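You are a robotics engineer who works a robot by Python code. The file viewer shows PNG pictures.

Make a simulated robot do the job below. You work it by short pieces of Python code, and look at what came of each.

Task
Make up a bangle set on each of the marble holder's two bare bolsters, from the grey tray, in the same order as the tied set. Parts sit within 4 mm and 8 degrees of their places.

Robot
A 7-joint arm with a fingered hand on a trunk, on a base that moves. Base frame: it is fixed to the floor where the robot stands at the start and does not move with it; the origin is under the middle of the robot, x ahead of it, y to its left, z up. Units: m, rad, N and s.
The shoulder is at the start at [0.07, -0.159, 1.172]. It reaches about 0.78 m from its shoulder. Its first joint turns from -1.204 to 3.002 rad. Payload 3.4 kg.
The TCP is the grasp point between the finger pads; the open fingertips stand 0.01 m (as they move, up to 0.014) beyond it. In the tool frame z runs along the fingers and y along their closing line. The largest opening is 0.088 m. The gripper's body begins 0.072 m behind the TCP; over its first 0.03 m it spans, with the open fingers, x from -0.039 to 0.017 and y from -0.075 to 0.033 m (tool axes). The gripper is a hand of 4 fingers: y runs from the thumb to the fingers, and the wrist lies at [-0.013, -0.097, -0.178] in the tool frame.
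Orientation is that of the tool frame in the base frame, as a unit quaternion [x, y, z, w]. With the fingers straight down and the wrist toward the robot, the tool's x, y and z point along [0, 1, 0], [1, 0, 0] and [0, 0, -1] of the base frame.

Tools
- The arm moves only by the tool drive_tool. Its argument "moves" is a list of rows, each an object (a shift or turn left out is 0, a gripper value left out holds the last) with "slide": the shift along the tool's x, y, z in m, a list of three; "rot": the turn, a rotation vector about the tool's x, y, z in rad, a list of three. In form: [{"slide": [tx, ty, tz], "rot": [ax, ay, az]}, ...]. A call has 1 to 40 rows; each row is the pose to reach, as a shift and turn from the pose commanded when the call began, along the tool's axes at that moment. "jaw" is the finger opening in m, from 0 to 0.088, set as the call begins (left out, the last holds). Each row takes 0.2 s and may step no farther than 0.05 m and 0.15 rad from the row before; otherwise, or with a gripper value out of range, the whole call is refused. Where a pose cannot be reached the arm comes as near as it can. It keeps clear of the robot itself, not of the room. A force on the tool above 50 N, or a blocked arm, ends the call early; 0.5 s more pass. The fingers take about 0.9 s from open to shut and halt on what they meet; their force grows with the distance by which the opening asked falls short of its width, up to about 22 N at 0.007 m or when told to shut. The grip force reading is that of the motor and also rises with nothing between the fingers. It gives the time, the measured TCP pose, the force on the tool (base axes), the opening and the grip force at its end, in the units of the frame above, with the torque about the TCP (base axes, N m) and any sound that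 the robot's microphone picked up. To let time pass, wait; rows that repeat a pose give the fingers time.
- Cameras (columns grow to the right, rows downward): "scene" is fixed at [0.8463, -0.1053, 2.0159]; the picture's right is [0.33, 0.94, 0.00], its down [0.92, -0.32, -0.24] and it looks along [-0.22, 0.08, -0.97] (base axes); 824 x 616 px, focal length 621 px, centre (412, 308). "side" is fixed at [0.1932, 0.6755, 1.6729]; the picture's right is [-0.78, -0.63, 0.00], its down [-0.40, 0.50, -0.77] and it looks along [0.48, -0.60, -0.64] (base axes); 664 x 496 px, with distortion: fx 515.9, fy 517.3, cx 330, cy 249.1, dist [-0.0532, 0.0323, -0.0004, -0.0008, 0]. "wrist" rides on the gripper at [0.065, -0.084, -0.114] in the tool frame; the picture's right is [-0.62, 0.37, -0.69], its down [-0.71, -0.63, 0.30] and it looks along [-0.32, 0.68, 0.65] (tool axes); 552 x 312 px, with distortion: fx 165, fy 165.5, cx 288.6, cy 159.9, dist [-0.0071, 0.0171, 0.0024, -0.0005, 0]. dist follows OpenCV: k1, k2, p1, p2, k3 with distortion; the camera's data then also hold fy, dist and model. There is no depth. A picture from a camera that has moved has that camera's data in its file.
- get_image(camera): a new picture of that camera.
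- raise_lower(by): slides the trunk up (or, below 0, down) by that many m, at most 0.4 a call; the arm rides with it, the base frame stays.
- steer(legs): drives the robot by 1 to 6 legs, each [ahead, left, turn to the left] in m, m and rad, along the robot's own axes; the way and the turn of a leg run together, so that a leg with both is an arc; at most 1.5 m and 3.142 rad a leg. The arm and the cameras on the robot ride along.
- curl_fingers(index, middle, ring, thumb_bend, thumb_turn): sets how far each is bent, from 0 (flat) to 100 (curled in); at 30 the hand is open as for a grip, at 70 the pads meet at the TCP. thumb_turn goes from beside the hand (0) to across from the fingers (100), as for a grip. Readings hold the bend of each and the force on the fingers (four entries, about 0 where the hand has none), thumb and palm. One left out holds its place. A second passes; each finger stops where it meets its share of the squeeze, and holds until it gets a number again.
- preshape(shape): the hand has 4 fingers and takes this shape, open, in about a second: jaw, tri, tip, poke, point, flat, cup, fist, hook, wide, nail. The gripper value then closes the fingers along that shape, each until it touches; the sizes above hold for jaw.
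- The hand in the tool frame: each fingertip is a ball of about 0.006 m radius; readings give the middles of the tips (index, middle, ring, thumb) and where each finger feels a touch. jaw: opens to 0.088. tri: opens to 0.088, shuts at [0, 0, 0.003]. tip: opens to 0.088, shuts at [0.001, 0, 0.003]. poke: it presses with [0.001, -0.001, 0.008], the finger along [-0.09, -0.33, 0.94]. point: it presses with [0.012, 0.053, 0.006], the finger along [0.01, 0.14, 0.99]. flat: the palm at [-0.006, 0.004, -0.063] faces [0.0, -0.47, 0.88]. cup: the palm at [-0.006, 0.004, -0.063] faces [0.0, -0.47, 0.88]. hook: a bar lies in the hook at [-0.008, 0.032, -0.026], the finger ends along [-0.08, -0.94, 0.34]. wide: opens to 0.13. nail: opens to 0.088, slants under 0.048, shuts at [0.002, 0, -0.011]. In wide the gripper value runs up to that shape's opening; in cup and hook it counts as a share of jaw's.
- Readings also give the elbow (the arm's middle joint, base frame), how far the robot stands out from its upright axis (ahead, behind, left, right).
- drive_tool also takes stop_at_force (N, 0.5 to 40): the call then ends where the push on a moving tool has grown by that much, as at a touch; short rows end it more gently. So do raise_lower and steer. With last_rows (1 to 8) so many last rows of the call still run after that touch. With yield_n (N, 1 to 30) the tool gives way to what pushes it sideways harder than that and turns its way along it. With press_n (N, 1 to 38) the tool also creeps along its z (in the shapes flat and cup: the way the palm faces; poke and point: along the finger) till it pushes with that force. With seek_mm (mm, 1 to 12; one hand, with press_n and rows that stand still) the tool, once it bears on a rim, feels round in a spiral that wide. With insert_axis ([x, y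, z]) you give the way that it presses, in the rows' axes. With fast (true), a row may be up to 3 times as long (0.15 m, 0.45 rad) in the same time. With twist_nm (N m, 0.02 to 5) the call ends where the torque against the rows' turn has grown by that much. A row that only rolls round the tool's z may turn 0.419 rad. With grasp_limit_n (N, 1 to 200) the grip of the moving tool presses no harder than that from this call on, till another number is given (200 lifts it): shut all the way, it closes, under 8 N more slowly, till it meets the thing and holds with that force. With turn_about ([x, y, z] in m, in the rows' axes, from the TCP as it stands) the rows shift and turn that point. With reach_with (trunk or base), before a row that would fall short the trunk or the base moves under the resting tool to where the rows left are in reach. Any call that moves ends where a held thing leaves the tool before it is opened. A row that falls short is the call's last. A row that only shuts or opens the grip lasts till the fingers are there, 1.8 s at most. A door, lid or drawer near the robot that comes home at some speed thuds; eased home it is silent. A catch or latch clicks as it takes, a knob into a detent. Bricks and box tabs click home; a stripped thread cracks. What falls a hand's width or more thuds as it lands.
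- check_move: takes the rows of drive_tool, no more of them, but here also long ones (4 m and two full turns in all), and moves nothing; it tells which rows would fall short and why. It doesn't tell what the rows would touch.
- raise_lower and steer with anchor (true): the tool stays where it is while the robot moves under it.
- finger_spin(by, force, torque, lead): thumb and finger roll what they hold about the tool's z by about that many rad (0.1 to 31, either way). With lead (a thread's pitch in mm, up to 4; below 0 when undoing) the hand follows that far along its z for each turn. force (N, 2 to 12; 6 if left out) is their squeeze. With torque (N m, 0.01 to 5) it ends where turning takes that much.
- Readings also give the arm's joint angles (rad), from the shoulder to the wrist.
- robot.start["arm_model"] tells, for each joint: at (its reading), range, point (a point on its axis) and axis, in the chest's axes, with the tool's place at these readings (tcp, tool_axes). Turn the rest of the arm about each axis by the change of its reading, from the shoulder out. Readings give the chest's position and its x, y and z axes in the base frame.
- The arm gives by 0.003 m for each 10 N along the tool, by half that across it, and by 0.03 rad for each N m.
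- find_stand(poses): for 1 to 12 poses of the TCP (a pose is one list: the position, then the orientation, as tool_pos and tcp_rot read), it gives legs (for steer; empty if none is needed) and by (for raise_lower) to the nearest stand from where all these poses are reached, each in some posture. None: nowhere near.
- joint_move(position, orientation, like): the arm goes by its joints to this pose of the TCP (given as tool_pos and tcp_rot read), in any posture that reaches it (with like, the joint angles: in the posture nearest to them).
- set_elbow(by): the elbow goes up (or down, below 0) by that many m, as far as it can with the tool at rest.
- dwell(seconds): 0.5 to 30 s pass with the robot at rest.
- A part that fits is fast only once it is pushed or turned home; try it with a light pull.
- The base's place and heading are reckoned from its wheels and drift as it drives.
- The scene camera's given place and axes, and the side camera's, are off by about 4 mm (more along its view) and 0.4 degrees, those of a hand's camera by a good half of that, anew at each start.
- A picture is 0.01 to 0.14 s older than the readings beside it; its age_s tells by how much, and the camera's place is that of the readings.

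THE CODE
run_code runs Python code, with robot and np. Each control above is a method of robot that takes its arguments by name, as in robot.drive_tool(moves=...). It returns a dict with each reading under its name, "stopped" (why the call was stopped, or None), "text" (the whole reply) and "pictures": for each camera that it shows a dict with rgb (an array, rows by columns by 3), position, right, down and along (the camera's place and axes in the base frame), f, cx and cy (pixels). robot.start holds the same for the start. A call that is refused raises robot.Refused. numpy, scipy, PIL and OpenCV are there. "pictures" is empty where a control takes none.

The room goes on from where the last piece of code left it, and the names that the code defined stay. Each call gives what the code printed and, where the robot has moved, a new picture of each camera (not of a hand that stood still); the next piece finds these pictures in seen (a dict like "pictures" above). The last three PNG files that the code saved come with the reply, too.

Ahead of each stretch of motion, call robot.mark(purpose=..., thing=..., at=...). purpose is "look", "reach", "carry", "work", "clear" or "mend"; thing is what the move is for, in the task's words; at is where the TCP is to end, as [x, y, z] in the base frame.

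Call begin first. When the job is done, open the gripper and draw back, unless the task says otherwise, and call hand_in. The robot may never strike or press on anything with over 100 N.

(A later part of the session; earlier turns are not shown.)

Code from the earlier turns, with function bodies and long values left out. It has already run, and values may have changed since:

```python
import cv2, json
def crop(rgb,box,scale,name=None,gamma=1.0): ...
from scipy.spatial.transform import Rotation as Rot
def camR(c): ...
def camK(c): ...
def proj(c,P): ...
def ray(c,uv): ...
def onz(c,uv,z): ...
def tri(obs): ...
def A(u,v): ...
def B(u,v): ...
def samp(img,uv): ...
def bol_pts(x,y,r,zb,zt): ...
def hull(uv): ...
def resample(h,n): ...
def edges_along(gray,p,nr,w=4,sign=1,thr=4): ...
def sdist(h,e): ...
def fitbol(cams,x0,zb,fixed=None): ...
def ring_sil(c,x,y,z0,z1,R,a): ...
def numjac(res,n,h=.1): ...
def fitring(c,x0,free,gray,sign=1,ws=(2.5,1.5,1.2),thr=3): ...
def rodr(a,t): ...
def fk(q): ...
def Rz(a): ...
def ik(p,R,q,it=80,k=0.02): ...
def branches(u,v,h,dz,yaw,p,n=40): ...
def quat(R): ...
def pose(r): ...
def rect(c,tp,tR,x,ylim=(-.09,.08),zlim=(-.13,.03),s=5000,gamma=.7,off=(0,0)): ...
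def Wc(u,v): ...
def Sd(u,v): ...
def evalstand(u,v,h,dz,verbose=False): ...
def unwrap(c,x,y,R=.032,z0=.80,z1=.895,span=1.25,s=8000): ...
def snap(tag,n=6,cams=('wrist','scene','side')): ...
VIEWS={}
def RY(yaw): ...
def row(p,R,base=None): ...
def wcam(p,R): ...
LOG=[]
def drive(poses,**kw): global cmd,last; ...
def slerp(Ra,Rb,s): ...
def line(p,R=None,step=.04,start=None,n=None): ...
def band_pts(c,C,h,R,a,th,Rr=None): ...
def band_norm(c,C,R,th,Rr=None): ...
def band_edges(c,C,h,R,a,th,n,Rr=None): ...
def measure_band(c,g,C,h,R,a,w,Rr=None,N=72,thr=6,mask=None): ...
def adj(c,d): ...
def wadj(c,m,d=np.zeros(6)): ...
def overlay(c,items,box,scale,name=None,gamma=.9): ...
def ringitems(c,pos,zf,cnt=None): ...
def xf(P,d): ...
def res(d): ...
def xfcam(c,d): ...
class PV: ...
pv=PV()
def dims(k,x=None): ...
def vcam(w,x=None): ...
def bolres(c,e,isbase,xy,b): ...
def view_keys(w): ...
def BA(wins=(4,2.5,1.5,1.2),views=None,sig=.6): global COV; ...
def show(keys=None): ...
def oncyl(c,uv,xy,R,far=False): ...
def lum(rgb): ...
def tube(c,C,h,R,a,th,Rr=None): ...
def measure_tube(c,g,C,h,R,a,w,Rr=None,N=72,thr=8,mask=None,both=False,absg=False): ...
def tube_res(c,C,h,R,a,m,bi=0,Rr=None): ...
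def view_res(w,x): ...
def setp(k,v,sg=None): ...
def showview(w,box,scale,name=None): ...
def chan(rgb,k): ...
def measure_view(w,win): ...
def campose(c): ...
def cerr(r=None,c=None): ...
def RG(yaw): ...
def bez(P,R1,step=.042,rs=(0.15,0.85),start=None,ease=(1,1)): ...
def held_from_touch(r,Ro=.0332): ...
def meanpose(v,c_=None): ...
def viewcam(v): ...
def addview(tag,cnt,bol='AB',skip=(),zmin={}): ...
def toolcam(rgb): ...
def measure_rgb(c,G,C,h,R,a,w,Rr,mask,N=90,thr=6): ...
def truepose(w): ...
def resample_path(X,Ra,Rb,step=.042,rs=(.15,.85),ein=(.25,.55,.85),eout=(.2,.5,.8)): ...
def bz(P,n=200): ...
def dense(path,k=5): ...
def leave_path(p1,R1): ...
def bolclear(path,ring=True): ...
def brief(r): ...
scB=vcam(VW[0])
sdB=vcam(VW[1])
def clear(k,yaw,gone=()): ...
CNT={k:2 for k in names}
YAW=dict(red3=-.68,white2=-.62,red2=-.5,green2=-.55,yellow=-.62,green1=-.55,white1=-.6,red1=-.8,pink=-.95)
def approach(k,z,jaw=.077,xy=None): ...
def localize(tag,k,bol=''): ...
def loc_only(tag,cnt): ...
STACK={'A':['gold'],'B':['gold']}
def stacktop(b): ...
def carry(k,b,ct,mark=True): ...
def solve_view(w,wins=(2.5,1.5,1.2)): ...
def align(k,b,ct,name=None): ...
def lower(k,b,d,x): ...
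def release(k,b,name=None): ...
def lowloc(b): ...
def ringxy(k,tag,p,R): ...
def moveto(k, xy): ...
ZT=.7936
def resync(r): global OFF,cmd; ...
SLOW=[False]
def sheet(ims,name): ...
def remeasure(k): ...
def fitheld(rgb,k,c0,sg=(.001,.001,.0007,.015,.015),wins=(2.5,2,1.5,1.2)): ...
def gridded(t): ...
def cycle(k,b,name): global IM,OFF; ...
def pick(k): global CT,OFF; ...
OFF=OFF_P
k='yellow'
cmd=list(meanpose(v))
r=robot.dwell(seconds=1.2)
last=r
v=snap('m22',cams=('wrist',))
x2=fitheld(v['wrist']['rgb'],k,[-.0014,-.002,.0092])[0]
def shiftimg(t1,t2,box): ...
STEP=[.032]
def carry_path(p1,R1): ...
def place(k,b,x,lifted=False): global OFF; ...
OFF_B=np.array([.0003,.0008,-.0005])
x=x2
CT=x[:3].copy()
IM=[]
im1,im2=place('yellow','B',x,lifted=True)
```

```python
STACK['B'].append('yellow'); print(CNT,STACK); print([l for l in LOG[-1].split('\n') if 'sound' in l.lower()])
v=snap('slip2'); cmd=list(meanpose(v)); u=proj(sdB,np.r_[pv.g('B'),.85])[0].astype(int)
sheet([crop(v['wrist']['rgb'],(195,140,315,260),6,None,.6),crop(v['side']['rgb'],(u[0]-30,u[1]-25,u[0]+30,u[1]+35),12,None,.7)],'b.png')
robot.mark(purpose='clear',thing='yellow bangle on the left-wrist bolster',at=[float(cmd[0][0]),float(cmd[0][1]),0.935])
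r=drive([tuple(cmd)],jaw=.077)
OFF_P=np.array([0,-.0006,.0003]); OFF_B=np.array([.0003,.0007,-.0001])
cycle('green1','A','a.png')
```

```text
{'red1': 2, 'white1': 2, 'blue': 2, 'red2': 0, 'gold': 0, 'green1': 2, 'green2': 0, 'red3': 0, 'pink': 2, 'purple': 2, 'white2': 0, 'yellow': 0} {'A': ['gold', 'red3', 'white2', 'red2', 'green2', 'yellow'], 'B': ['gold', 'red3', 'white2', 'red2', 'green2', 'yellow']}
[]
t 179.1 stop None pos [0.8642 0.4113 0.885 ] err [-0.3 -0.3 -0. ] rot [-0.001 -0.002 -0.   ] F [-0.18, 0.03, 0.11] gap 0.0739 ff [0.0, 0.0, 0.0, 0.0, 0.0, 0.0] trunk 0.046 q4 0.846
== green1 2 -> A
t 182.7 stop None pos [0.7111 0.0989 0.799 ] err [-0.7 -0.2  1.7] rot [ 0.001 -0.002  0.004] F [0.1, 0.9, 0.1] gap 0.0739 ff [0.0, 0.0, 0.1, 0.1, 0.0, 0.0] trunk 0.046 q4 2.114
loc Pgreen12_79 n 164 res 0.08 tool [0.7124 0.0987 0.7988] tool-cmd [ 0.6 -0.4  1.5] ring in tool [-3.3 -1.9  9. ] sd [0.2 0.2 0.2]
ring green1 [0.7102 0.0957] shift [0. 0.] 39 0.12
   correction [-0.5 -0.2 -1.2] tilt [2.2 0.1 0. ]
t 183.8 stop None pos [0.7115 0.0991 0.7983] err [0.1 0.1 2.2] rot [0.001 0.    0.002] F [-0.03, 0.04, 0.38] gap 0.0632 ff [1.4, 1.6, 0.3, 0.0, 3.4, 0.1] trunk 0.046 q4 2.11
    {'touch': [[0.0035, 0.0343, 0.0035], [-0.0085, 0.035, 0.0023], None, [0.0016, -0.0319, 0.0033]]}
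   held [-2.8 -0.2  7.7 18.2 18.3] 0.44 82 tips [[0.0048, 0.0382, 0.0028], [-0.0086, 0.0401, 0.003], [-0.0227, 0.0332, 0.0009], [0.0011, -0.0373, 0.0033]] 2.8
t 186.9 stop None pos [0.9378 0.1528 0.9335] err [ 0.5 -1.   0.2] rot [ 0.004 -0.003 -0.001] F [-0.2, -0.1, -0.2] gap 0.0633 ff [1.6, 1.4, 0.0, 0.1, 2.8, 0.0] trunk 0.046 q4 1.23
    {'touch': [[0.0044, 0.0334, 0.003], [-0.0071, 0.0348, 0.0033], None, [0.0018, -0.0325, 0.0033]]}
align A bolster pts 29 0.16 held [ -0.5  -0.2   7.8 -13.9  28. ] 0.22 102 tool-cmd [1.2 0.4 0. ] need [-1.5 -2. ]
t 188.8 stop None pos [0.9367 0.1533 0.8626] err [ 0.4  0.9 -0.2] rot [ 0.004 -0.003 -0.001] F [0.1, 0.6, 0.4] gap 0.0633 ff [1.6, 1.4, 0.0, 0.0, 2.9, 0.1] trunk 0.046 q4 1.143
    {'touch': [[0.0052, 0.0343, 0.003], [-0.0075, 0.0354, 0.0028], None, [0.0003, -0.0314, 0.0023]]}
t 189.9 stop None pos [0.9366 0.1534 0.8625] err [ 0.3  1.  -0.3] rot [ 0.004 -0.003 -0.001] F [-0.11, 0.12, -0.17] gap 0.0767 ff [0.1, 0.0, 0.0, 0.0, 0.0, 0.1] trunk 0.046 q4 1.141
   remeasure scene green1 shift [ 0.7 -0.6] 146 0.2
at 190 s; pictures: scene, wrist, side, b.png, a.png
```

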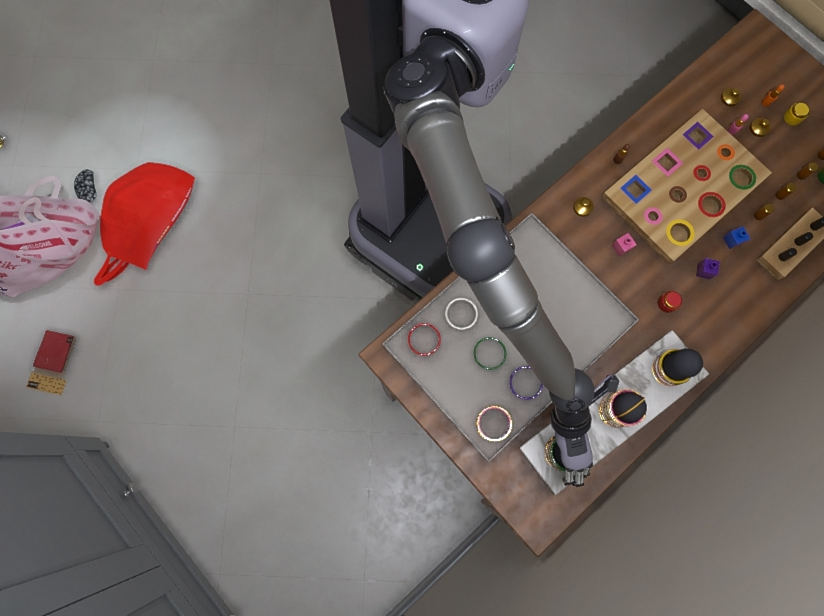

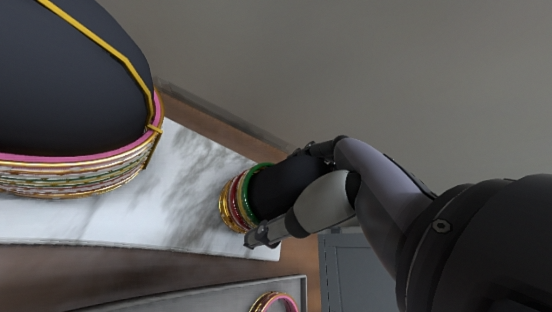

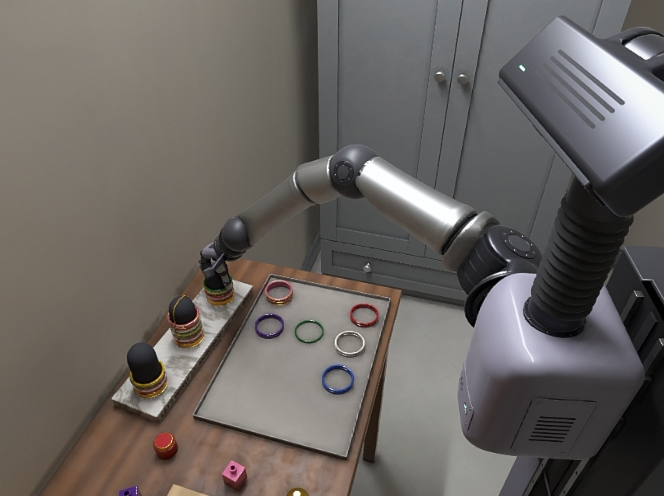

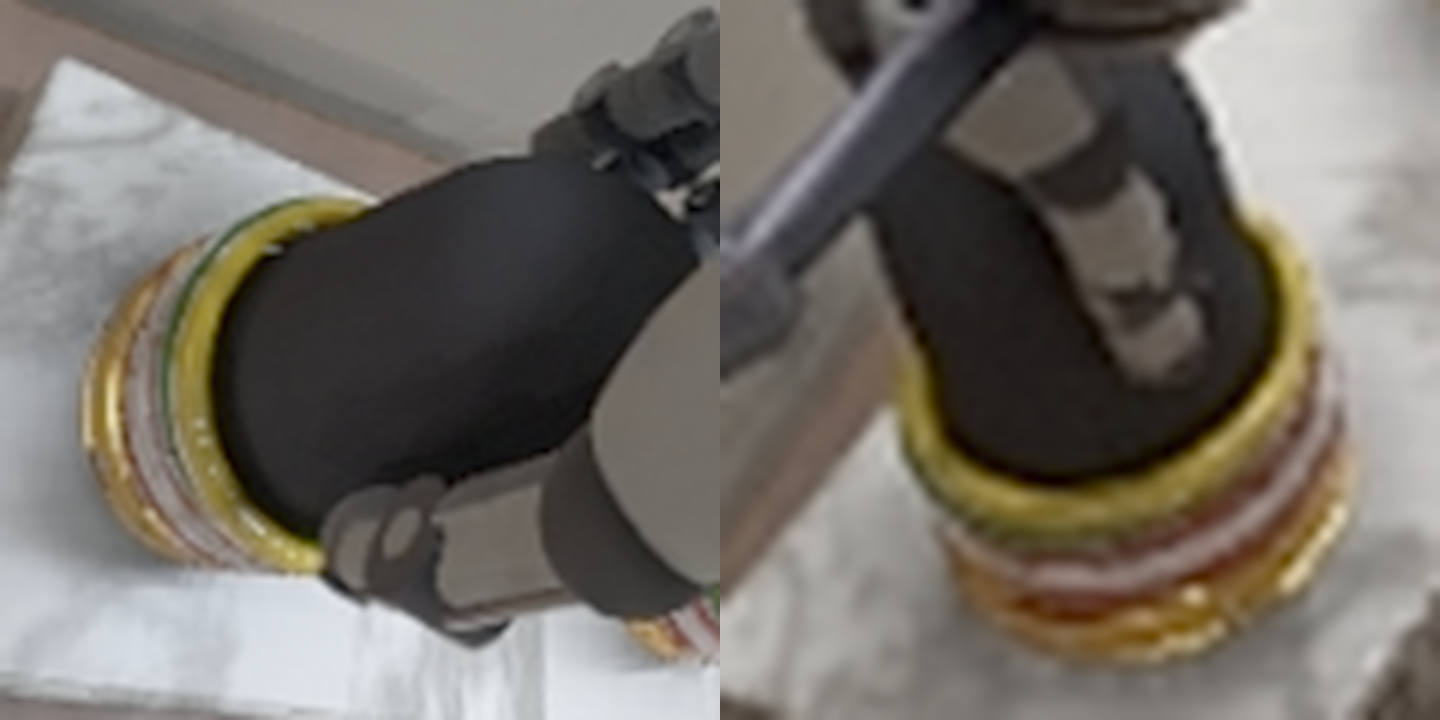

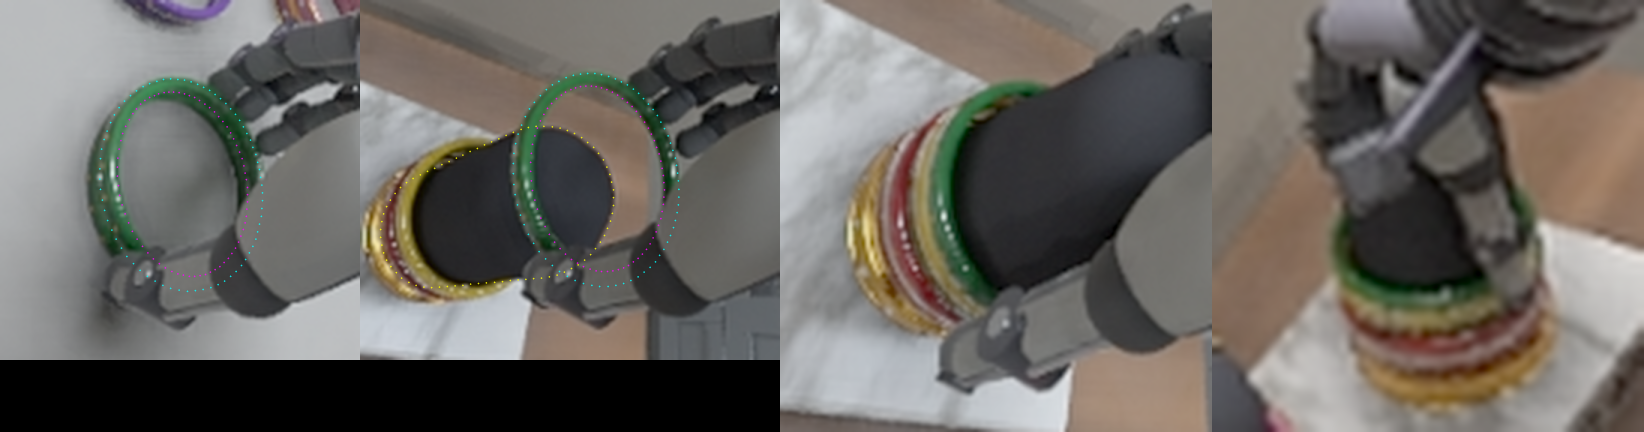

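```python
import inspect
def parse(t):
    d={}
    for l in t.split('\n'):
        if ':' in l:
            k,v=l.split(':',1); d[k]=v.strip()
    return d
for i,t in enumerate(LOG):
    d=parse(t)
    try: z=eval(d['tool_pos'])[2]
    except: continue
    if z<.812 and i>10:
        print(i,d['time_s'],d['tool_pos'],'F',d.get('mean force',d['contact_force']),'gap',d['finger_gap'],'bend',d['bend'],'ff',d['finger forces'],'tipz',[round(a[2]*1000,1) for a in eval(d['fingertips'])], 'tipy',[round(a[1]*1000,1) for a in eval(d['fingertips'])], {k:v for k,v in d.items() if 'touch' in k})
```

```text
, 0.7972] F [0.07, 0.01, -0.24] gap 0.0624 bend [42.0, 42.0, 47.0, 41.0, 99.0] ff [1.8, 0.6, 0.0, 0.0, 2.6, 0.0] tipz [3.6, 3.2, -0.1, 2.0] tipy [36.6, 36.7, 32.1, -39.2] {'touch': '[[0.005, 0.0316, 0.0024], [-0.0093, 0.0314, 0.0032], -, [0.0004, -0.0341, 0.0018]]'}
46 105.5 [0.5593, 0.2454, 0.7946] F [1.0, 0.9, -0.5] gap 0.0755 bend [36.0, 36.0, 36.0, 36.0, 98.0] ff [0.1, 0.0, 0.0, 0.0, 0.1, 0.0] tipz [4.0, 3.5, 0.5, 3.1] tipy [43.5, 43.7, 43.1, -43.0] {}
47 106.9 [0.5604, 0.2445, 0.7922] F [0.3, 0.02, 3.79] gap 0.0655 bend [42.0, 42.0, 48.0, 39.0, 99.0] ff [0.8, 1.3, 0.0, 0.1, 5.0, 0.1] tipz [2.8, 2.8, -0.2, 3.1] tipy [36.1, 37.2, 30.7, -40.1] {'touch': '[[0.0038, 0.0323, 0.004], [-0.0079, 0.0361, 0.0087], -, [0.0016, -0.0439, 0.008]]'}
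48 108.3 [0.5594, 0.2444, 0.8042] F [0.3, 0.0, 0.7] gap 0.0657 bend [42.0, 43.0, 48.0, 38.0, 99.0] ff [0.8, 0.5, 0.0, 0.0, 1.6, 0.1] tipz [2.8, 2.8, -0.2, 3.1] tipy [37.0, 35.6, 30.7, -40.1] {'touch': '[[0.0042, 0.0326, 0.0027], [-0.0093, 0.0315, 0.0037], -, [-0.0001, -0.0341, 0.0028]]'}
52 119.0 [0.668, 0.1978, 0.7984] F [-0.4, 0.7, -0.5] gap 0.0775 bend [35.0, 35.0, 35.0, 33.0, 98.0] ff [0.0, 0.1, 0.0, 0.0, 0.1, 0.0] tipz [3.4, 3.5, 0.1, 3.4] tipy [43.7, 43.7, 44.9, -44.8] {}
53 120.8 [0.6683, 0.1976, 0.7973] F [0.08, -0.06, 0.4] gap 0.0625 bend [41.0, 41.0, 46.0, 42.0, 99.0] ff [1.8, 0.9, 0.4, 0.0, 3.0, 0.1] tipz [2.9, 3.0, 0.2, 2.6] tipy [37.2, 37.6, 31.8, -37.1] {'touch': '[[0.0049, 0.0333, 0.0034], [-0.0085, 0.0334, 0.0029], [-0.0211, 0.028, 0.0008], [0.0001, -0.0334, 0.0026]]'}
57 130.8 [0.6696, 0.1985, 0.7945] F [-0.4, -0.2, -0.1] gap 0.0735 bend [37.0, 36.0, 36.0, 37.0, 98.0] ff [0.1, 0.0, 0.0, 0.0, 0.0, 0.0] tipz [3.0, 2.9, 0.0, 1.9] tipy [42.9, 43.1, 43.0, -44.3] {}
58 131.8 [0.6688, 0.1979, 0.7933] F [-0.08, 0.29, 2.33] gap 0.0612 bend [42.0, 41.0, 47.0, 43.0, 99.0] ff [1.4, 1.5, 0.0, 0.1, 2.6, 0.1] tipz [3.7, 3.1, -0.7, 1.9] tipy [36.6, 39.6, 32.0, -38.9] {'touch': '[[0.0054, 0.0316, 0.0047], [-0.0091, 0.0393, 0.0104], -, [0.0014, -0.0387, 0.0061]]'}
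60 134.8 [0.6684, 0.1999, 0.7932] F [-0.5, -0.7, 0.5] gap 0.0728 bend [37.0, 36.0, 36.0, 37.0, 98.0] ff [0.0, 0.6, 0.0, 0.1, 0.1, 0.1] tipz [3.4, 3.3, 0.3, 2.0] tipy [43.0, 42.5, 44.3, -43.4] {'touch': '[-, [-0.0078, 0.045, 0.0094], -, -]'}
61 135.6 [0.6685, 0.2001, 0.7932] F [0.29, -0.38, 0.76] gap 0.0611 bend [42.0, 40.0, 46.0, 43.0, 99.0] ff [1.5, 0.7, 0.3, 0.0, 2.0, 0.0] tipz [2.4, 3.1, -0.4, 2.5] tipy [36.5, 39.5, 33.0, -38.6] {'touch': '[[0.0059, 0.0327, 0.0036], [-0.0093, 0.0366, 0.008], -, [0.0002, -0.033, 0.0034]]'}
62 136.3 [0.6684, 0.1999, 0.7934] F [0.2, 0.5, -0.9] gap 0.0599 bend [42.0, 41.0, 47.0, 43.0, 99.0] ff [1.7, 0.6, 0.2, 0.0, 2.5, 0.0] tipz [2.4, 2.9, -0.1, 2.5] tipy [36.5, 37.4, 32.4, -38.6] {'touch': '[[0.0048, 0.032, 0.0036], [-0.0094, 0.0324, 0.0046], -, [0.0003, -0.0334, 0.0035]]'}
63 137.0 [0.6683, 0.1998, 0.7931] F [0.2, 0.0, 2.3] gap 0.0599 bend [42.0, 41.0, 47.0, 44.0, 99.0] ff [1.6, 0.6, 0.1, 0.0, 4.9, 0.0] tipz [2.4, 2.9, -0.1, 1.9] tipy [36.5, 37.4, 32.4, -38.8] {'touch': '[[0.0043, 0.0322, 0.0039], [-0.0095, 0.033, 0.0045], -, [0.0025, -0.0392, 0.0056]]'}
64 137.8 [0.6686, 0.1998, 0.7933] F [0.47, -0.36, 3.37] gap 0.0625 bend [42.0, 41.0, 47.0, 41.0, 99.0] ff [1.4, 0.6, 0.2, 0.0, 6.0, 0.1] tipz [2.4, 2.9, -0.1, 3.7] tipy [36.5, 37.4, 32.4, -39.4] {'touch': '[[0.0049, 0.0317, 0.0044], [-0.0103, 0.0335, 0.0042], -, [0.0016, -0.04, 0.0068]]'}
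65 139.7 [0.6696, 0.1981, 0.8046] F [-0.3, 0.8, -0.3] gap 0.0629 bend [42.0, 41.0, 47.0, 41.0, 99.0] ff [1.1, 0.5, 0.1, 0.0, 1.8, 0.0] tipz [2.4, 2.9, -0.1, 3.7] tipy [36.5, 37.4, 32.4, -39.4] {'touch': '[[0.0053, 0.0317, 0.0032], [-0.0104, 0.0319, 0.0044], -, [0.0003, -0.0342, 0.0042]]'}
69 150.2 [0.7192, 0.3218, 0.7975] F [0.3, 0.4, -0.1] gap 0.0753 bend [36.0, 35.0, 35.0, 35.0, 98.0] ff [0.0, 0.0, 0.1, 0.0, 0.0, 0.1] tipz [3.3, 3.3, 0.6, 3.5] tipy [44.1, 43.2, 44.9, -45.3] {}
70 151.4 [0.7192, 0.3219, 0.7976] F [0.06, -0.08, 0.04] gap 0.0588 bend [44.0, 42.0, 48.0, 43.0, 99.0] ff [2.5, 1.0, 0.4, 0.0, 3.9, 0.0] tipz [3.3, 2.6, 0.3, 2.6] tipy [35.3, 37.0, 31.0, -39.0] {'touch': '[[0.0051, 0.0313, 0.0029], [-0.0092, 0.0316, 0.0032], [-0.0215, 0.0257, 0.0026], [0.0004, -0.0352, 0.0025]]'}
74 161.2 [0.7197, 0.3221, 0.795] F [0.5, 0.5, -0.4] gap 0.0713 bend [37.0, 36.0, 35.0, 38.0, 98.0] ff [0.0, 0.0, 0.0, 0.1, 0.0, 0.0] tipz [2.6, 2.3, 2.0, 2.1] tipy [43.1, 43.7, 44.1, -43.7] {}
75 162.7 [0.7204, 0.3228, 0.7932] F [-0.07, -0.15, 1.04] gap 0.0598 bend [42.0, 40.0, 46.0, 44.0, 99.0] ff [1.5, 0.2, 0.0, 0.0, 1.6, 0.1] tipz [3.9, 3.4, 1.0, 1.7] tipy [36.8, 38.8, 33.0, -37.5] {'touch': '[[0.0047, 0.0329, 0.0042], -, -, [0.0009, -0.0326, 0.0032]]'}
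76 163.2 [0.7204, 0.3229, 0.7929] F [0.7, -0.4, 3.5] gap 0.0598 bend [42.0, 40.0, 46.0, 44.0, 99.0] ff [1.7, 1.2, 0.0, 0.0, 2.9, 0.0] tipz [3.9, 3.4, 1.0, 1.7] tipy [36.8, 38.8, 33.0, -37.5] {'touch': '[[0.0056, 0.0331, 0.004], [-0.0086, 0.0391, 0.0091], -, [0.0027, -0.0377, 0.005]]'}
77 163.9 [0.7204, 0.3229, 0.7929] F [-0.03, -0.29, 2.37] gap 0.0598 bend [42.0, 40.0, 46.0, 44.0, 99.0] ff [1.7, 0.8, 0.1, 0.1, 2.1, 0.0] tipz [3.9, 3.4, 1.0, 1.7] tipy [36.8, 38.8, 33.0, -37.5] {'touch': '[[0.0058, 0.0332, 0.0032], [-0.0084, 0.0371, 0.0079], -, [0.0012, -0.0349, 0.0034]]'}
78 164.6 [0.7203, 0.3229, 0.7932] F [0.34, -0.3, 0.89] gap 0.0598 bend [42.0, 40.0, 46.0, 44.0, 99.0] ff [1.6, 0.3, 0.0, 0.0, 1.3, 0.0] tipz [3.9, 3.4, 1.0, 1.7] tipy [36.8, 38.8, 33.0, -37.5] {'touch': '[[0.0045, 0.0327, 0.0042], -, -, [-0.0001, -0.0327, 0.0031]]'}
79 165.3 [0.7195, 0.3226, 0.7947] F [-0.01, 0.03, -0.1] gap 0.0598 bend [42.0, 40.0, 46.0, 44.0, 99.0] ff [1.1, 0.0, 0.1, 0.1, 1.2, 0.1] tipz [3.5, 3.4, 1.0, 1.7] tipy [37.1, 38.8, 33.0, -37.5] {'touch': '[[0.0044, 0.0327, 0.0053], -, -, [0.0003, -0.0323, 0.0041]]'}
80 166.8 [0.7207, 0.323, 0.7932] F [0.0, -0.1, 4.0] gap 0.0604 bend [42.0, 41.0, 46.0, 42.0, 98.0] ff [1.3, 1.2, 0.0, 0.0, 2.9, 0.1] tipz [3.2, 3.5, 1.0, 2.3] tipy [37.4, 37.8, 33.0, -38.9] {'touch': '[[0.0043, 0.032, 0.0036], [-0.0082, 0.0332, 0.0036], -, [0.0027, -0.0377, 0.005]]'}
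81 168.0 [0.7199, 0.3224, 0.806] F [0.4, -0.2, 0.3] gap 0.061 bend [42.0, 41.0, 46.0, 42.0, 98.0] ff [0.6, 0.5, 0.0, 0.1, 1.2, 0.1] tipz [3.2, 3.5, 1.0, 2.3] tipy [37.4, 37.8, 33.0, -38.9] {'touch': '[[0.0041, 0.0321, 0.0051], [-0.0078, 0.0326, 0.0051], -, [0.001, -0.0343, 0.0042]]'}
82 169.9 [0.7206, 0.3221, 0.7941] F [-0.7, 0.1, 1.9] gap 0.0611 bend [42.0, 42.0, 46.0, 43.0, 99.0] ff [0.4, 2.0, 0.0, 0.1, 1.7, 0.0] tipz [3.2, 3.2, 1.0, 2.4] tipy [37.4, 37.0, 33.0, -39.2] {'touch': '[[0.004, 0.0312, 0.0036], [-0.0082, 0.0346, 0.0072], -, [0.001, -0.0339, 0.003]]'}
83 170.4 [0.7203, 0.3222, 0.794] F [-0.5, 0.0, 3.9] gap 0.0611 bend [42.0, 42.0, 46.0, 43.0, 99.0] ff [0.6, 3.1, 0.0, 0.0, 1.3, 0.0] tipz [3.2, 3.2, 1.0, 2.4] tipy [37.4, 37.0, 33.0, -39.2] {'touch': '[[0.0044, 0.0316, 0.0039], [-0.0085, 0.0362, 0.0076], -, [0.0011, -0.0338, 0.0033]]'}
84 171.0 [0.7204, 0.3223, 0.7938] F [-0.7, -0.9, 5.3] gap 0.0614 bend [42.0, 42.0, 46.0, 43.0, 99.0] ff [0.6, 1.6, 0.0, 0.0, 5.0, 0.0] tipz [3.2, 3.2, 1.0, 2.4] tipy [37.4, 37.0, 33.0, -39.2] {'touch': '[[0.0037, 0.0317, 0.0039], [-0.0078, 0.0348, 0.0067], -, [0.0035, -0.0418, 0.0075]]'}
85 172.3 [0.7218, 0.322, 0.8052] F [0.7, 0.1, -0.2] gap 0.0615 bend [42.0, 41.0, 46.0, 43.0, 99.0] ff [0.5, 0.4, 0.1, 0.0, 1.0, 0.0] tipz [3.2, 3.2, 1.0, 2.4] tipy [37.4, 37.0, 33.0, -39.2] {'touch': '[[0.0039, 0.0322, 0.0042], [-0.0087, 0.032, 0.0047], -, [0.0009, -0.0339, 0.0036]]'}
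89 182.7 [0.7111, 0.0989, 0.799] F [0.1, 0.9, 0.1] gap 0.0739 bend [35.0, 36.0, 35.0, 38.0, 98.0] ff [0.0, 0.0, 0.1, 0.1, 0.0, 0.0] tipz [2.9, 2.1, 0.8, 1.8] tipy [44.4, 44.2, 45.4, -44.8] {}
90 183.8 [0.7115, 0.0991, 0.7983] F [-0.03, 0.04, 0.38] gap 0.0632 bend [40.0, 39.0, 45.0, 42.0, 99.0] ff [1.4, 1.6, 0.3, 0.0, 3.4, 0.1] tipz [2.8, 3.0, 0.9, 3.3] tipy [38.2, 40.1, 33.2, -37.3] {'touch': '[[0.0035, 0.0343, 0.0035], [-0.0085, 0.035, 0.0023], -, [0.0016, -0.0319, 0.0033]]'}
at 190 s; pictures: none, as the robot has not moved
```

```python
def show(r): print('   bend',r['bend'],'ff',r['finger forces'],'touch',r.get('touch'),'tips',np.round(np.array(r['fingertips'])[:,1:]*1000,1).tolist())
def lowclose(k,dz=-.0009,tx=-.75,F=2):
    global CT,OFF
    OFF=OFF_P; assert CNT[k]==1; TAG='P%s1_%d'%(k,len(VIEWS))
    CT=np.array([-.004,-.0025,.0088])
    r=approach(k,ZT+.0012,jaw=.074); assert r['stopped'] is None
    p,R,C=localize(TAG,k); C[:2]=ringxy(k,TAG,p,R)
    want=C-R@CT; want[2]=ZT+dz; d=want-p
    Rw=RY(YAW[k])@Rot.from_rotvec(np.radians([tx,-.1,0])).as_matrix()
    dr=Rot.from_matrix(R.T@Rw).as_rotvec(); dr[2]=0
    print('   correction',np.round(d*1000,1),'tilt',np.round(np.degrees(dr),2)); assert np.abs(d).max()<.0045
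    d[:2]*=.8; Rn=cmd[1]@Rot.from_rotvec(dr*.8).as_matrix()
    r=drive([(cmd[0]+d,Rn)]*5,jaw=.058,grasp_limit_n=F); show(r)
    return heldcheck(k,TAG)
def heldcheck(k,TAG,c0=None):
    v=snap('G'+TAG,cams=('wrist',))
    x,sd,e,n,it=fitheld(v['wrist']['rgb'],k,CT if c0 is None else c0); print('   held',np.round(x*1000,1),round(e,2),n)
    im=overlay(v['wrist'],it,(215,135,335,255),5,'a.png',.6)
    return last,x,im
OFF_P=np.array([.0005,-.0004,.001])
r,x,im0=lowclose('green1')
```

```text
t 193.4 stop None pos [0.7129 0.0987 0.795 ] err [ 0.3 -1.   1.2] rot [-0.     0.002  0.001] F [-1.0, 0.0, -0.4] gap 0.0743 ff [0.0, 0.1, 0.1, 0.0, 0.0, 0.1] trunk 0.046 q4 2.096
loc Pgreen11_83 n 155 res 0.13 tool [0.7127 0.1    0.7948] tool-cmd [0.1 0.2 1. ] ring in tool [-4.5 -2.  11. ] sd [0.2 0.2 0.2]
ring green1 [0.7109 0.0952] shift [ 0.7 -0.6] 38 0.09
   correction [ 1.2 -1.2 -2.1] tilt [-0.27  0.06  0.  ]
t 194.4 stop None pos [0.7124 0.099  0.7941] err [-1.2  0.2  2.4] rot [-0.004 -0.003  0.001] F [-0.03, 0.15, 1.5] gap 0.0639 ff [1.3, 0.4, 0.2, 0.0, 3.2, 0.0] trunk 0.046 q4 2.091
    {'touch': [[0.004, 0.0309, 0.0039], [-0.0101, 0.0332, 0.0041], None, [0.0015, -0.0381, 0.0053]]}
   bend [43.0, 41.0, 47.0, 41.0, 99.0] ff [1.3, 0.4, 0.2, 0.0, 3.2, 0.0] touch [[0.004, 0.0309, 0.0039], [-0.0101, 0.0332, 0.0041], None, [0.0015, -0.0381, 0.0053]] tips [[36.0, 3.6], [37.8, 3.0], [30.5, 0.0], [-39.7, 2.5]]
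   held [-4.1 -2.6  8.8  6.8  5.9] 0.19 95
at 194 s; pictures: scene, wrist, side, a.png
```

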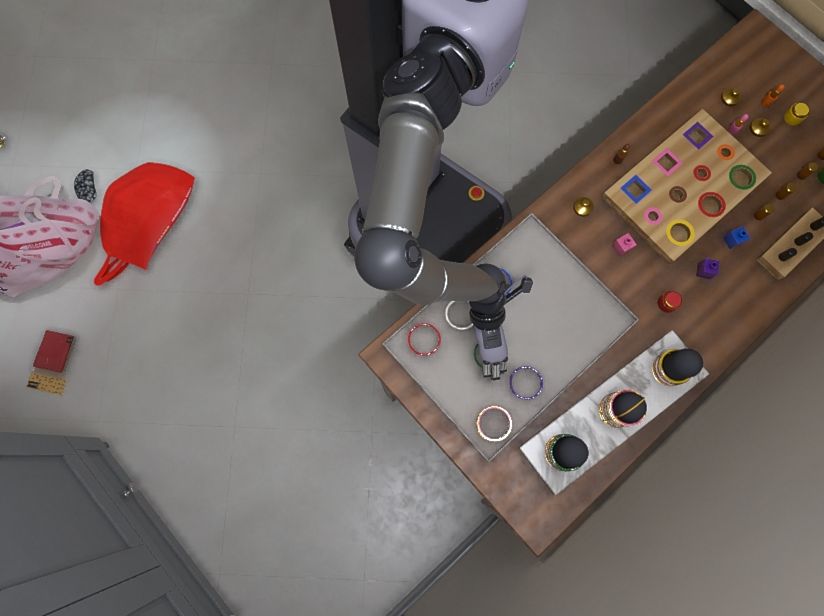

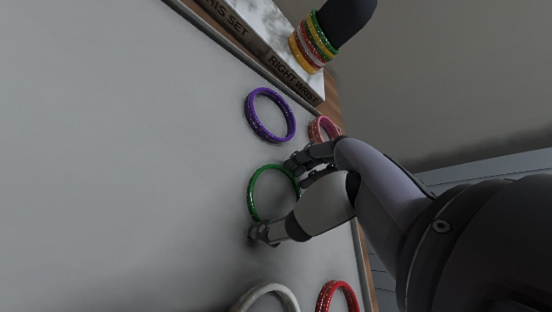

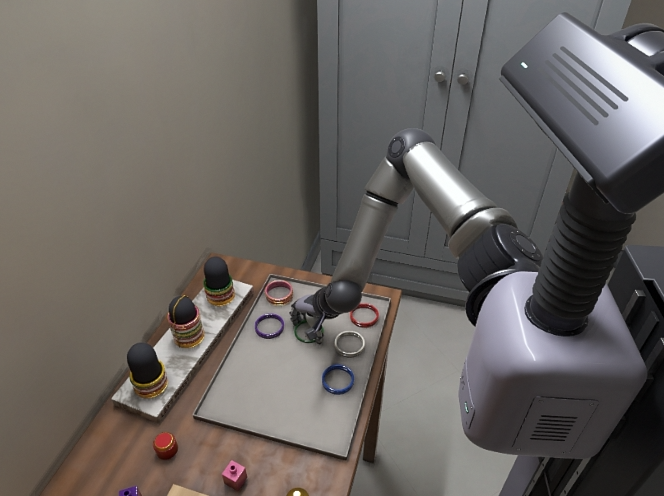

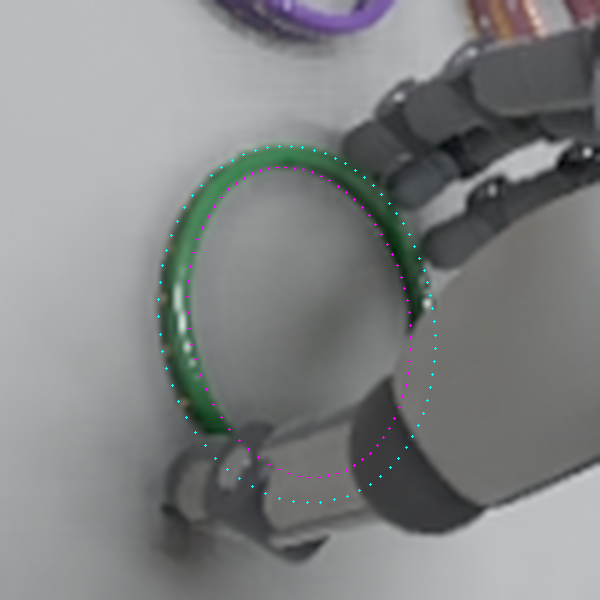

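```python
def seat(dz=-.0006,rock=.4,**kw):
    Rn=cmd[1]@Rot.from_rotvec(np.radians([rock,0,0])).as_matrix()
    r=drive([(cmd[0]+[0,0,dz],Rn)]*2,**kw); show(r); return r
r=seat()
r,x,im0=heldcheck('green1','green1s')
t=r['touch']; Fz=r.get('mean force',r['contact_force'])[2]
ok=t[0] is not None and t[1] is not None and r['bend'][3]<=41.5 and x[2]<.0093 and Fz>2.5
print('ok',ok)
if ok:
    IM=[im0]; im1,im2=place('green1','B',x)
    sheet([cv2.resize(i,None,fx=.6,fy=.6,interpolation=cv2.INTER_AREA) for i in (im0,im1,im2)],'a.png')
```

```text
t 195.0 stop None pos [0.7122 0.099  0.7941] err [-1.4  0.2  3. ] rot [-0.    -0.003  0.001] F [0.0, 0.7, 2.1] gap 0.0643 ff [1.5, 0.9, 0.3, 0.1, 2.2, 0.0] trunk 0.046 q4 2.089
    {'touch': [[0.0041, 0.0313, 0.0044], [-0.009, 0.0342, 0.0056], None, [0.0006, -0.0346, 0.0033]]}
   bend [42.0, 41.0, 47.0, 41.0, 99.0] ff [1.5, 0.9, 0.3, 0.1, 2.2, 0.0] touch [[0.0041, 0.0313, 0.0044], [-0.009, 0.0342, 0.0056], None, [0.0006, -0.0346, 0.0033]] tips [[36.0, 3.6], [37.8, 3.0], [30.5, 0.0], [-38.4, 3.1]]
   held [-4.1 -2.5  8.7  2.9  2.6] 0.11 96
ok False
at 195 s; pictures: scene, wrist, side, a.png
```

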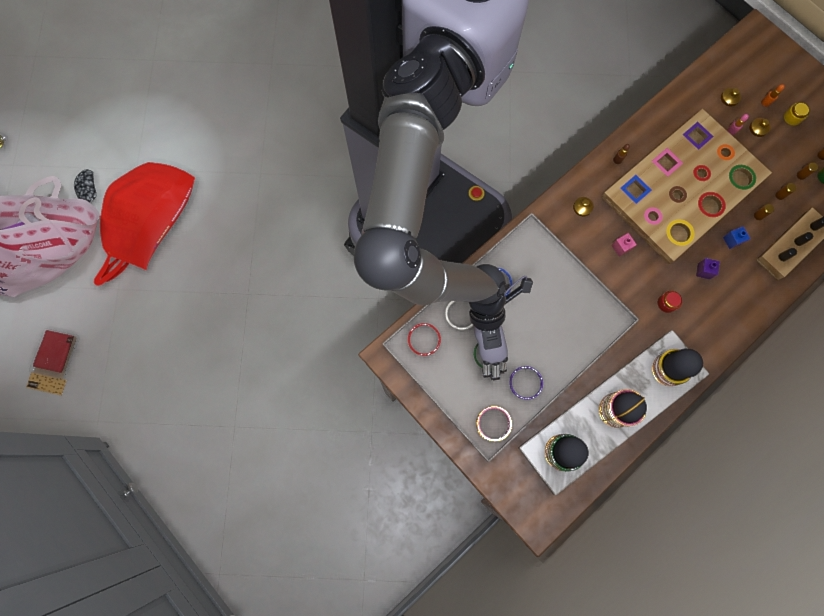

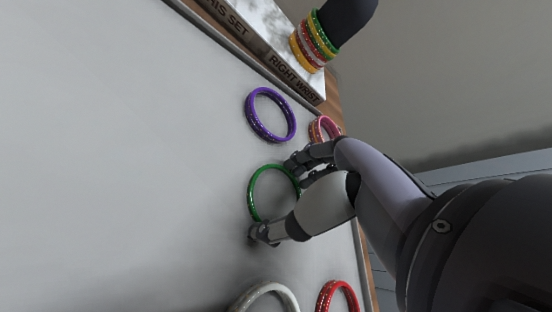

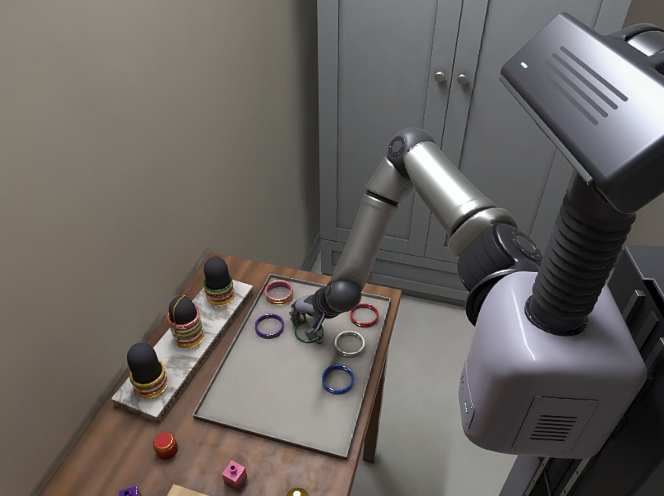

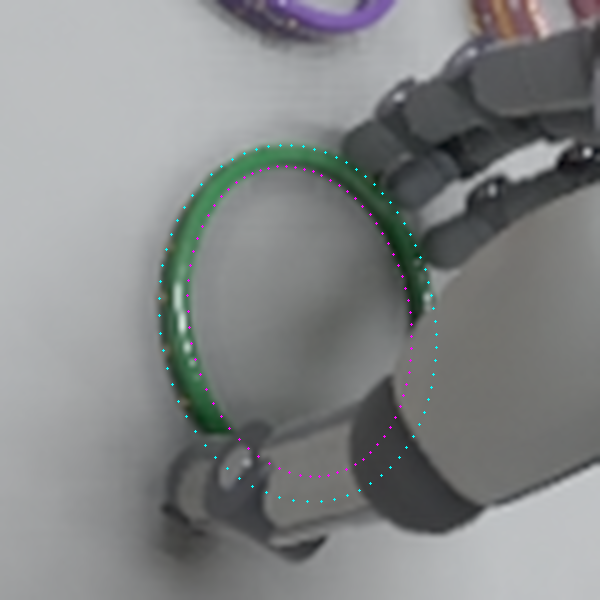

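```python
r=seat(dz=-.0008,rock=0)
t=r['touch']
assert t[0] is not None and t[1] is not None and r['bend'][3]<=42
IM=[im0]; im1,im2=place('green1','B',x)
sheet([cv2.resize(i,None,fx=.6,fy=.6,interpolation=cv2.INTER_AREA) for i in (im0,im1,im2)],'a.png')
```

```text
t 195.5 stop None pos [0.7123 0.0989 0.7939] err [-1.3  0.1  3.6] rot [-0.    -0.003  0.001] F [-0.6, 0.9, 3.2] gap 0.0643 ff [1.4, 2.1, 0.3, 0.0, 2.6, 0.1] trunk 0.046 q4 2.087
    {'touch': [[0.0059, 0.0327, 0.0048], [-0.0075, 0.0366, 0.0085], None, [0.0009, -0.0349, 0.0028]]}
   bend [42.0, 41.0, 47.0, 40.0, 99.0] ff [1.4, 2.1, 0.3, 0.0, 2.6, 0.1] touch [[0.0059, 0.0327, 0.0048], [-0.0075, 0.0366, 0.0085], None, [0.0009, -0.0349, 0.0028]] tips [[36.0, 3.6], [37.8, 3.0], [30.5, 0.0], [-40.7, 2.9]]
t 199.8 stop stopped in row 19: the held thing left the tool; the commanded pose is now the measured one pos [0.859  0.4044 0.9498] err [-4.7 -8.9 15.5] rot [-0.006  0.005 -0.004] F [-0.2, 0.5, 0.1] gap 0.0603 ff [0.0, 0.1, 0.0, 0.0, 0.1, 0.0] trunk 0.047 q4 1.016
    {'stopped in row 19': 'the held thing left the tool; the commanded pose is now the measured one'}
Traceback (most recent call last):
  File "code86", line 4, in <module>
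    IM=[im0]; im1,im2=place('green1','B',x)
                      ~~~~~^^^^^^^^^^^^^^^^
  File "code79", line 11, in place
    r=carry(k,b,ct,mark=not lifted); assert r['stopped'] is None
                                            ^^^^^^^^^^^^^^^^^^^^
AssertionError
at 200 s; pictures: scene, wrist, side
```

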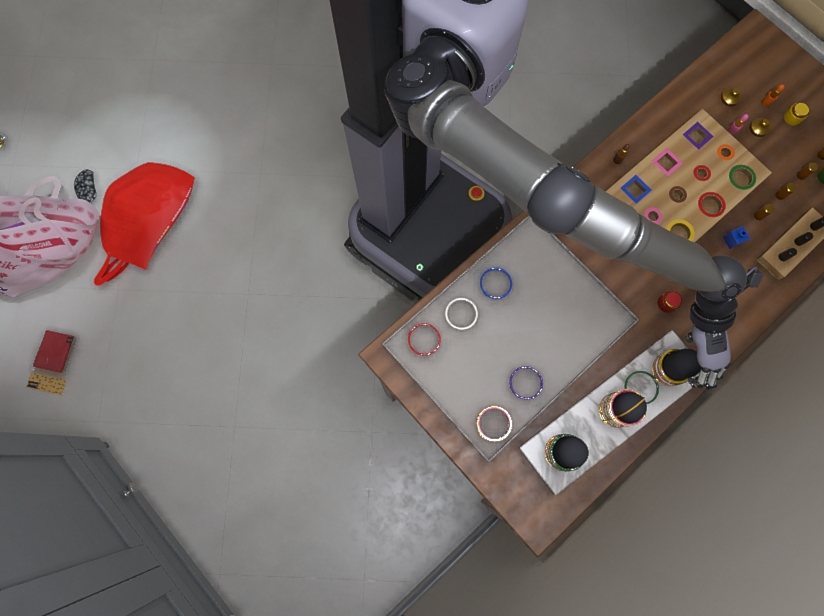

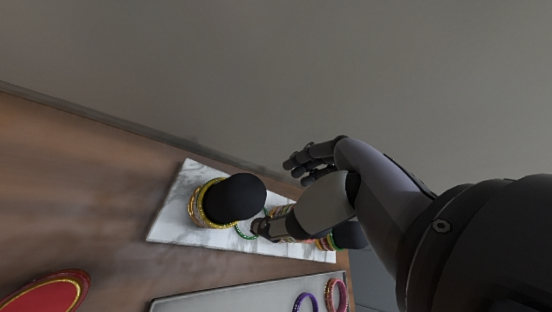

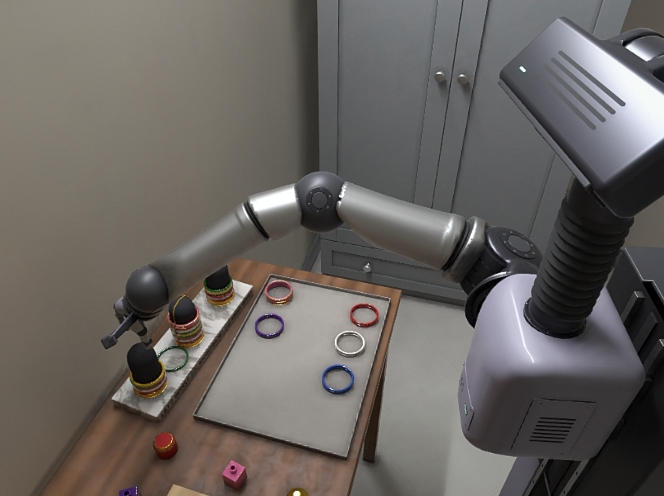

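```python
v=snap('drop1'); cmd=list(meanpose(v)); print(cmd); print(LOG[-1])
u=proj(scB,np.array([[.885,.345,.803]]))[0].astype(int); print(u)
a=crop(v['scene']['rgb'],(590,325,720,440),7,'a.png',.7)
b=crop(v['side']['rgb'],(110,280,230,420),6,'b.png',.7)
c=crop(v['wrist']['rgb'],(170,150,330,270),6,'c.png',.7)
print({k:pv.g(k) for k in pv.idx if not k.startswith('v')})
```

```text
[array([0.8592, 0.4037, 0.9493]), array([[ 0.1078,  0.9942,  0.0036],
       [ 0.9941, -0.1078, -0.008 ],
       [-0.0075,  0.0044, -1.    ]])]
time_s: 199.8
tool_pos: [0.859, 0.4044, 0.9498]
tcp_rot: [0.744, 0.668, -0.001, 0.005]
contact_force: [-0.2, 0.5, 0.1]
torque: [-0.02, 0.02, 0.0]
finger_gap: 0.0603
finger_force: 2.2
shape: jaw
bend: [43.0, 43.0, 44.0, 43.0, 99.0]
finger forces: [0.0, 0.1, 0.0, 0.0, 0.1, 0.0]
fingertips: [[0.0046, 0.0345, 0.0033], [-0.009, 0.0358, 0.0024], [-0.0228, 0.0352, 0.0006], [-0.0003, -0.0344, 0.0034]]
joint angles: [1.901, 0.244, 0.637, 1.016, 1.627, 0.942, -1.634]
elbow: [0.5972, 0.1843, 1.2408]
joints allow a turn about the tool's z of: [0.524, -0.873]
trunk travel left (down, up): [-0.793, 0.047]
robot x, y, heading: [0.2041, 0.1721, 0.586]
stands out: [0.723, 0.244, 0.257, 0.285]
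chest position: [0.2008, 0.1718, 1.1704]
chest axes: [[0.8327, 0.5537, -0.0004], [-0.5537, 0.8327, 0.0013], [0.001, -0.0008, 1.0]]
stopped in row 19: the held thing left the tool; the commanded pose is now the measured one
[643 391]
{'scene': array([ 0.0057,  0.0087,  0.0084, -0.0077,  0.002 , -0.0006]), 'side': array([ 0.0084,  0.0046,  0.0153,  0.0026,  0.0162, -0.0033]), 'mount': array([ 0.0004, -0.    ,  0.0008,  0.0067,  0.0024,  0.0013]), 'red1': array([ 0.6403, -0.0195]), 'white1': array([0.6165, 0.0693]), 'blue': array([0.5801, 0.1593]), 'red2': array([0.5584, 0.2425]), 'gold': array([0.7399, 0.0154]), 'green1': array([0.7102, 0.0957]), 'green2': array([0.6689, 0.1968]), 'red3': array([0.6399, 0.2835]), 'pink': array([0.8432, 0.0512]), 'purple': array([0.7901, 0.1401]), 'white2': array([0.7542, 0.2295]), 'yellow': array([0.718 , 0.3191]), 'zf': array([0.7808]), 'thin': array([0.006 , 0.0309, 0.002 ]), 'dgold': array([0.012 , 0.0313, 0.0023]), 'dpink': array([0.01  , 0.0315, 0.0022]), 'A': array([0.9369, 0.1517]), 'B': array([0.8612, 0.4102]), 'bol': array([0.0267, 0.9138, 0.8008]), 'biasscene': array([ 0.0155, -0.1509]), 'biasside': array([0.0767, 0.0193]), 'biaswrist': array([ 0.1223, -0.0416])}
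at 200 s; pictures: a.png, b.png, c.png
```

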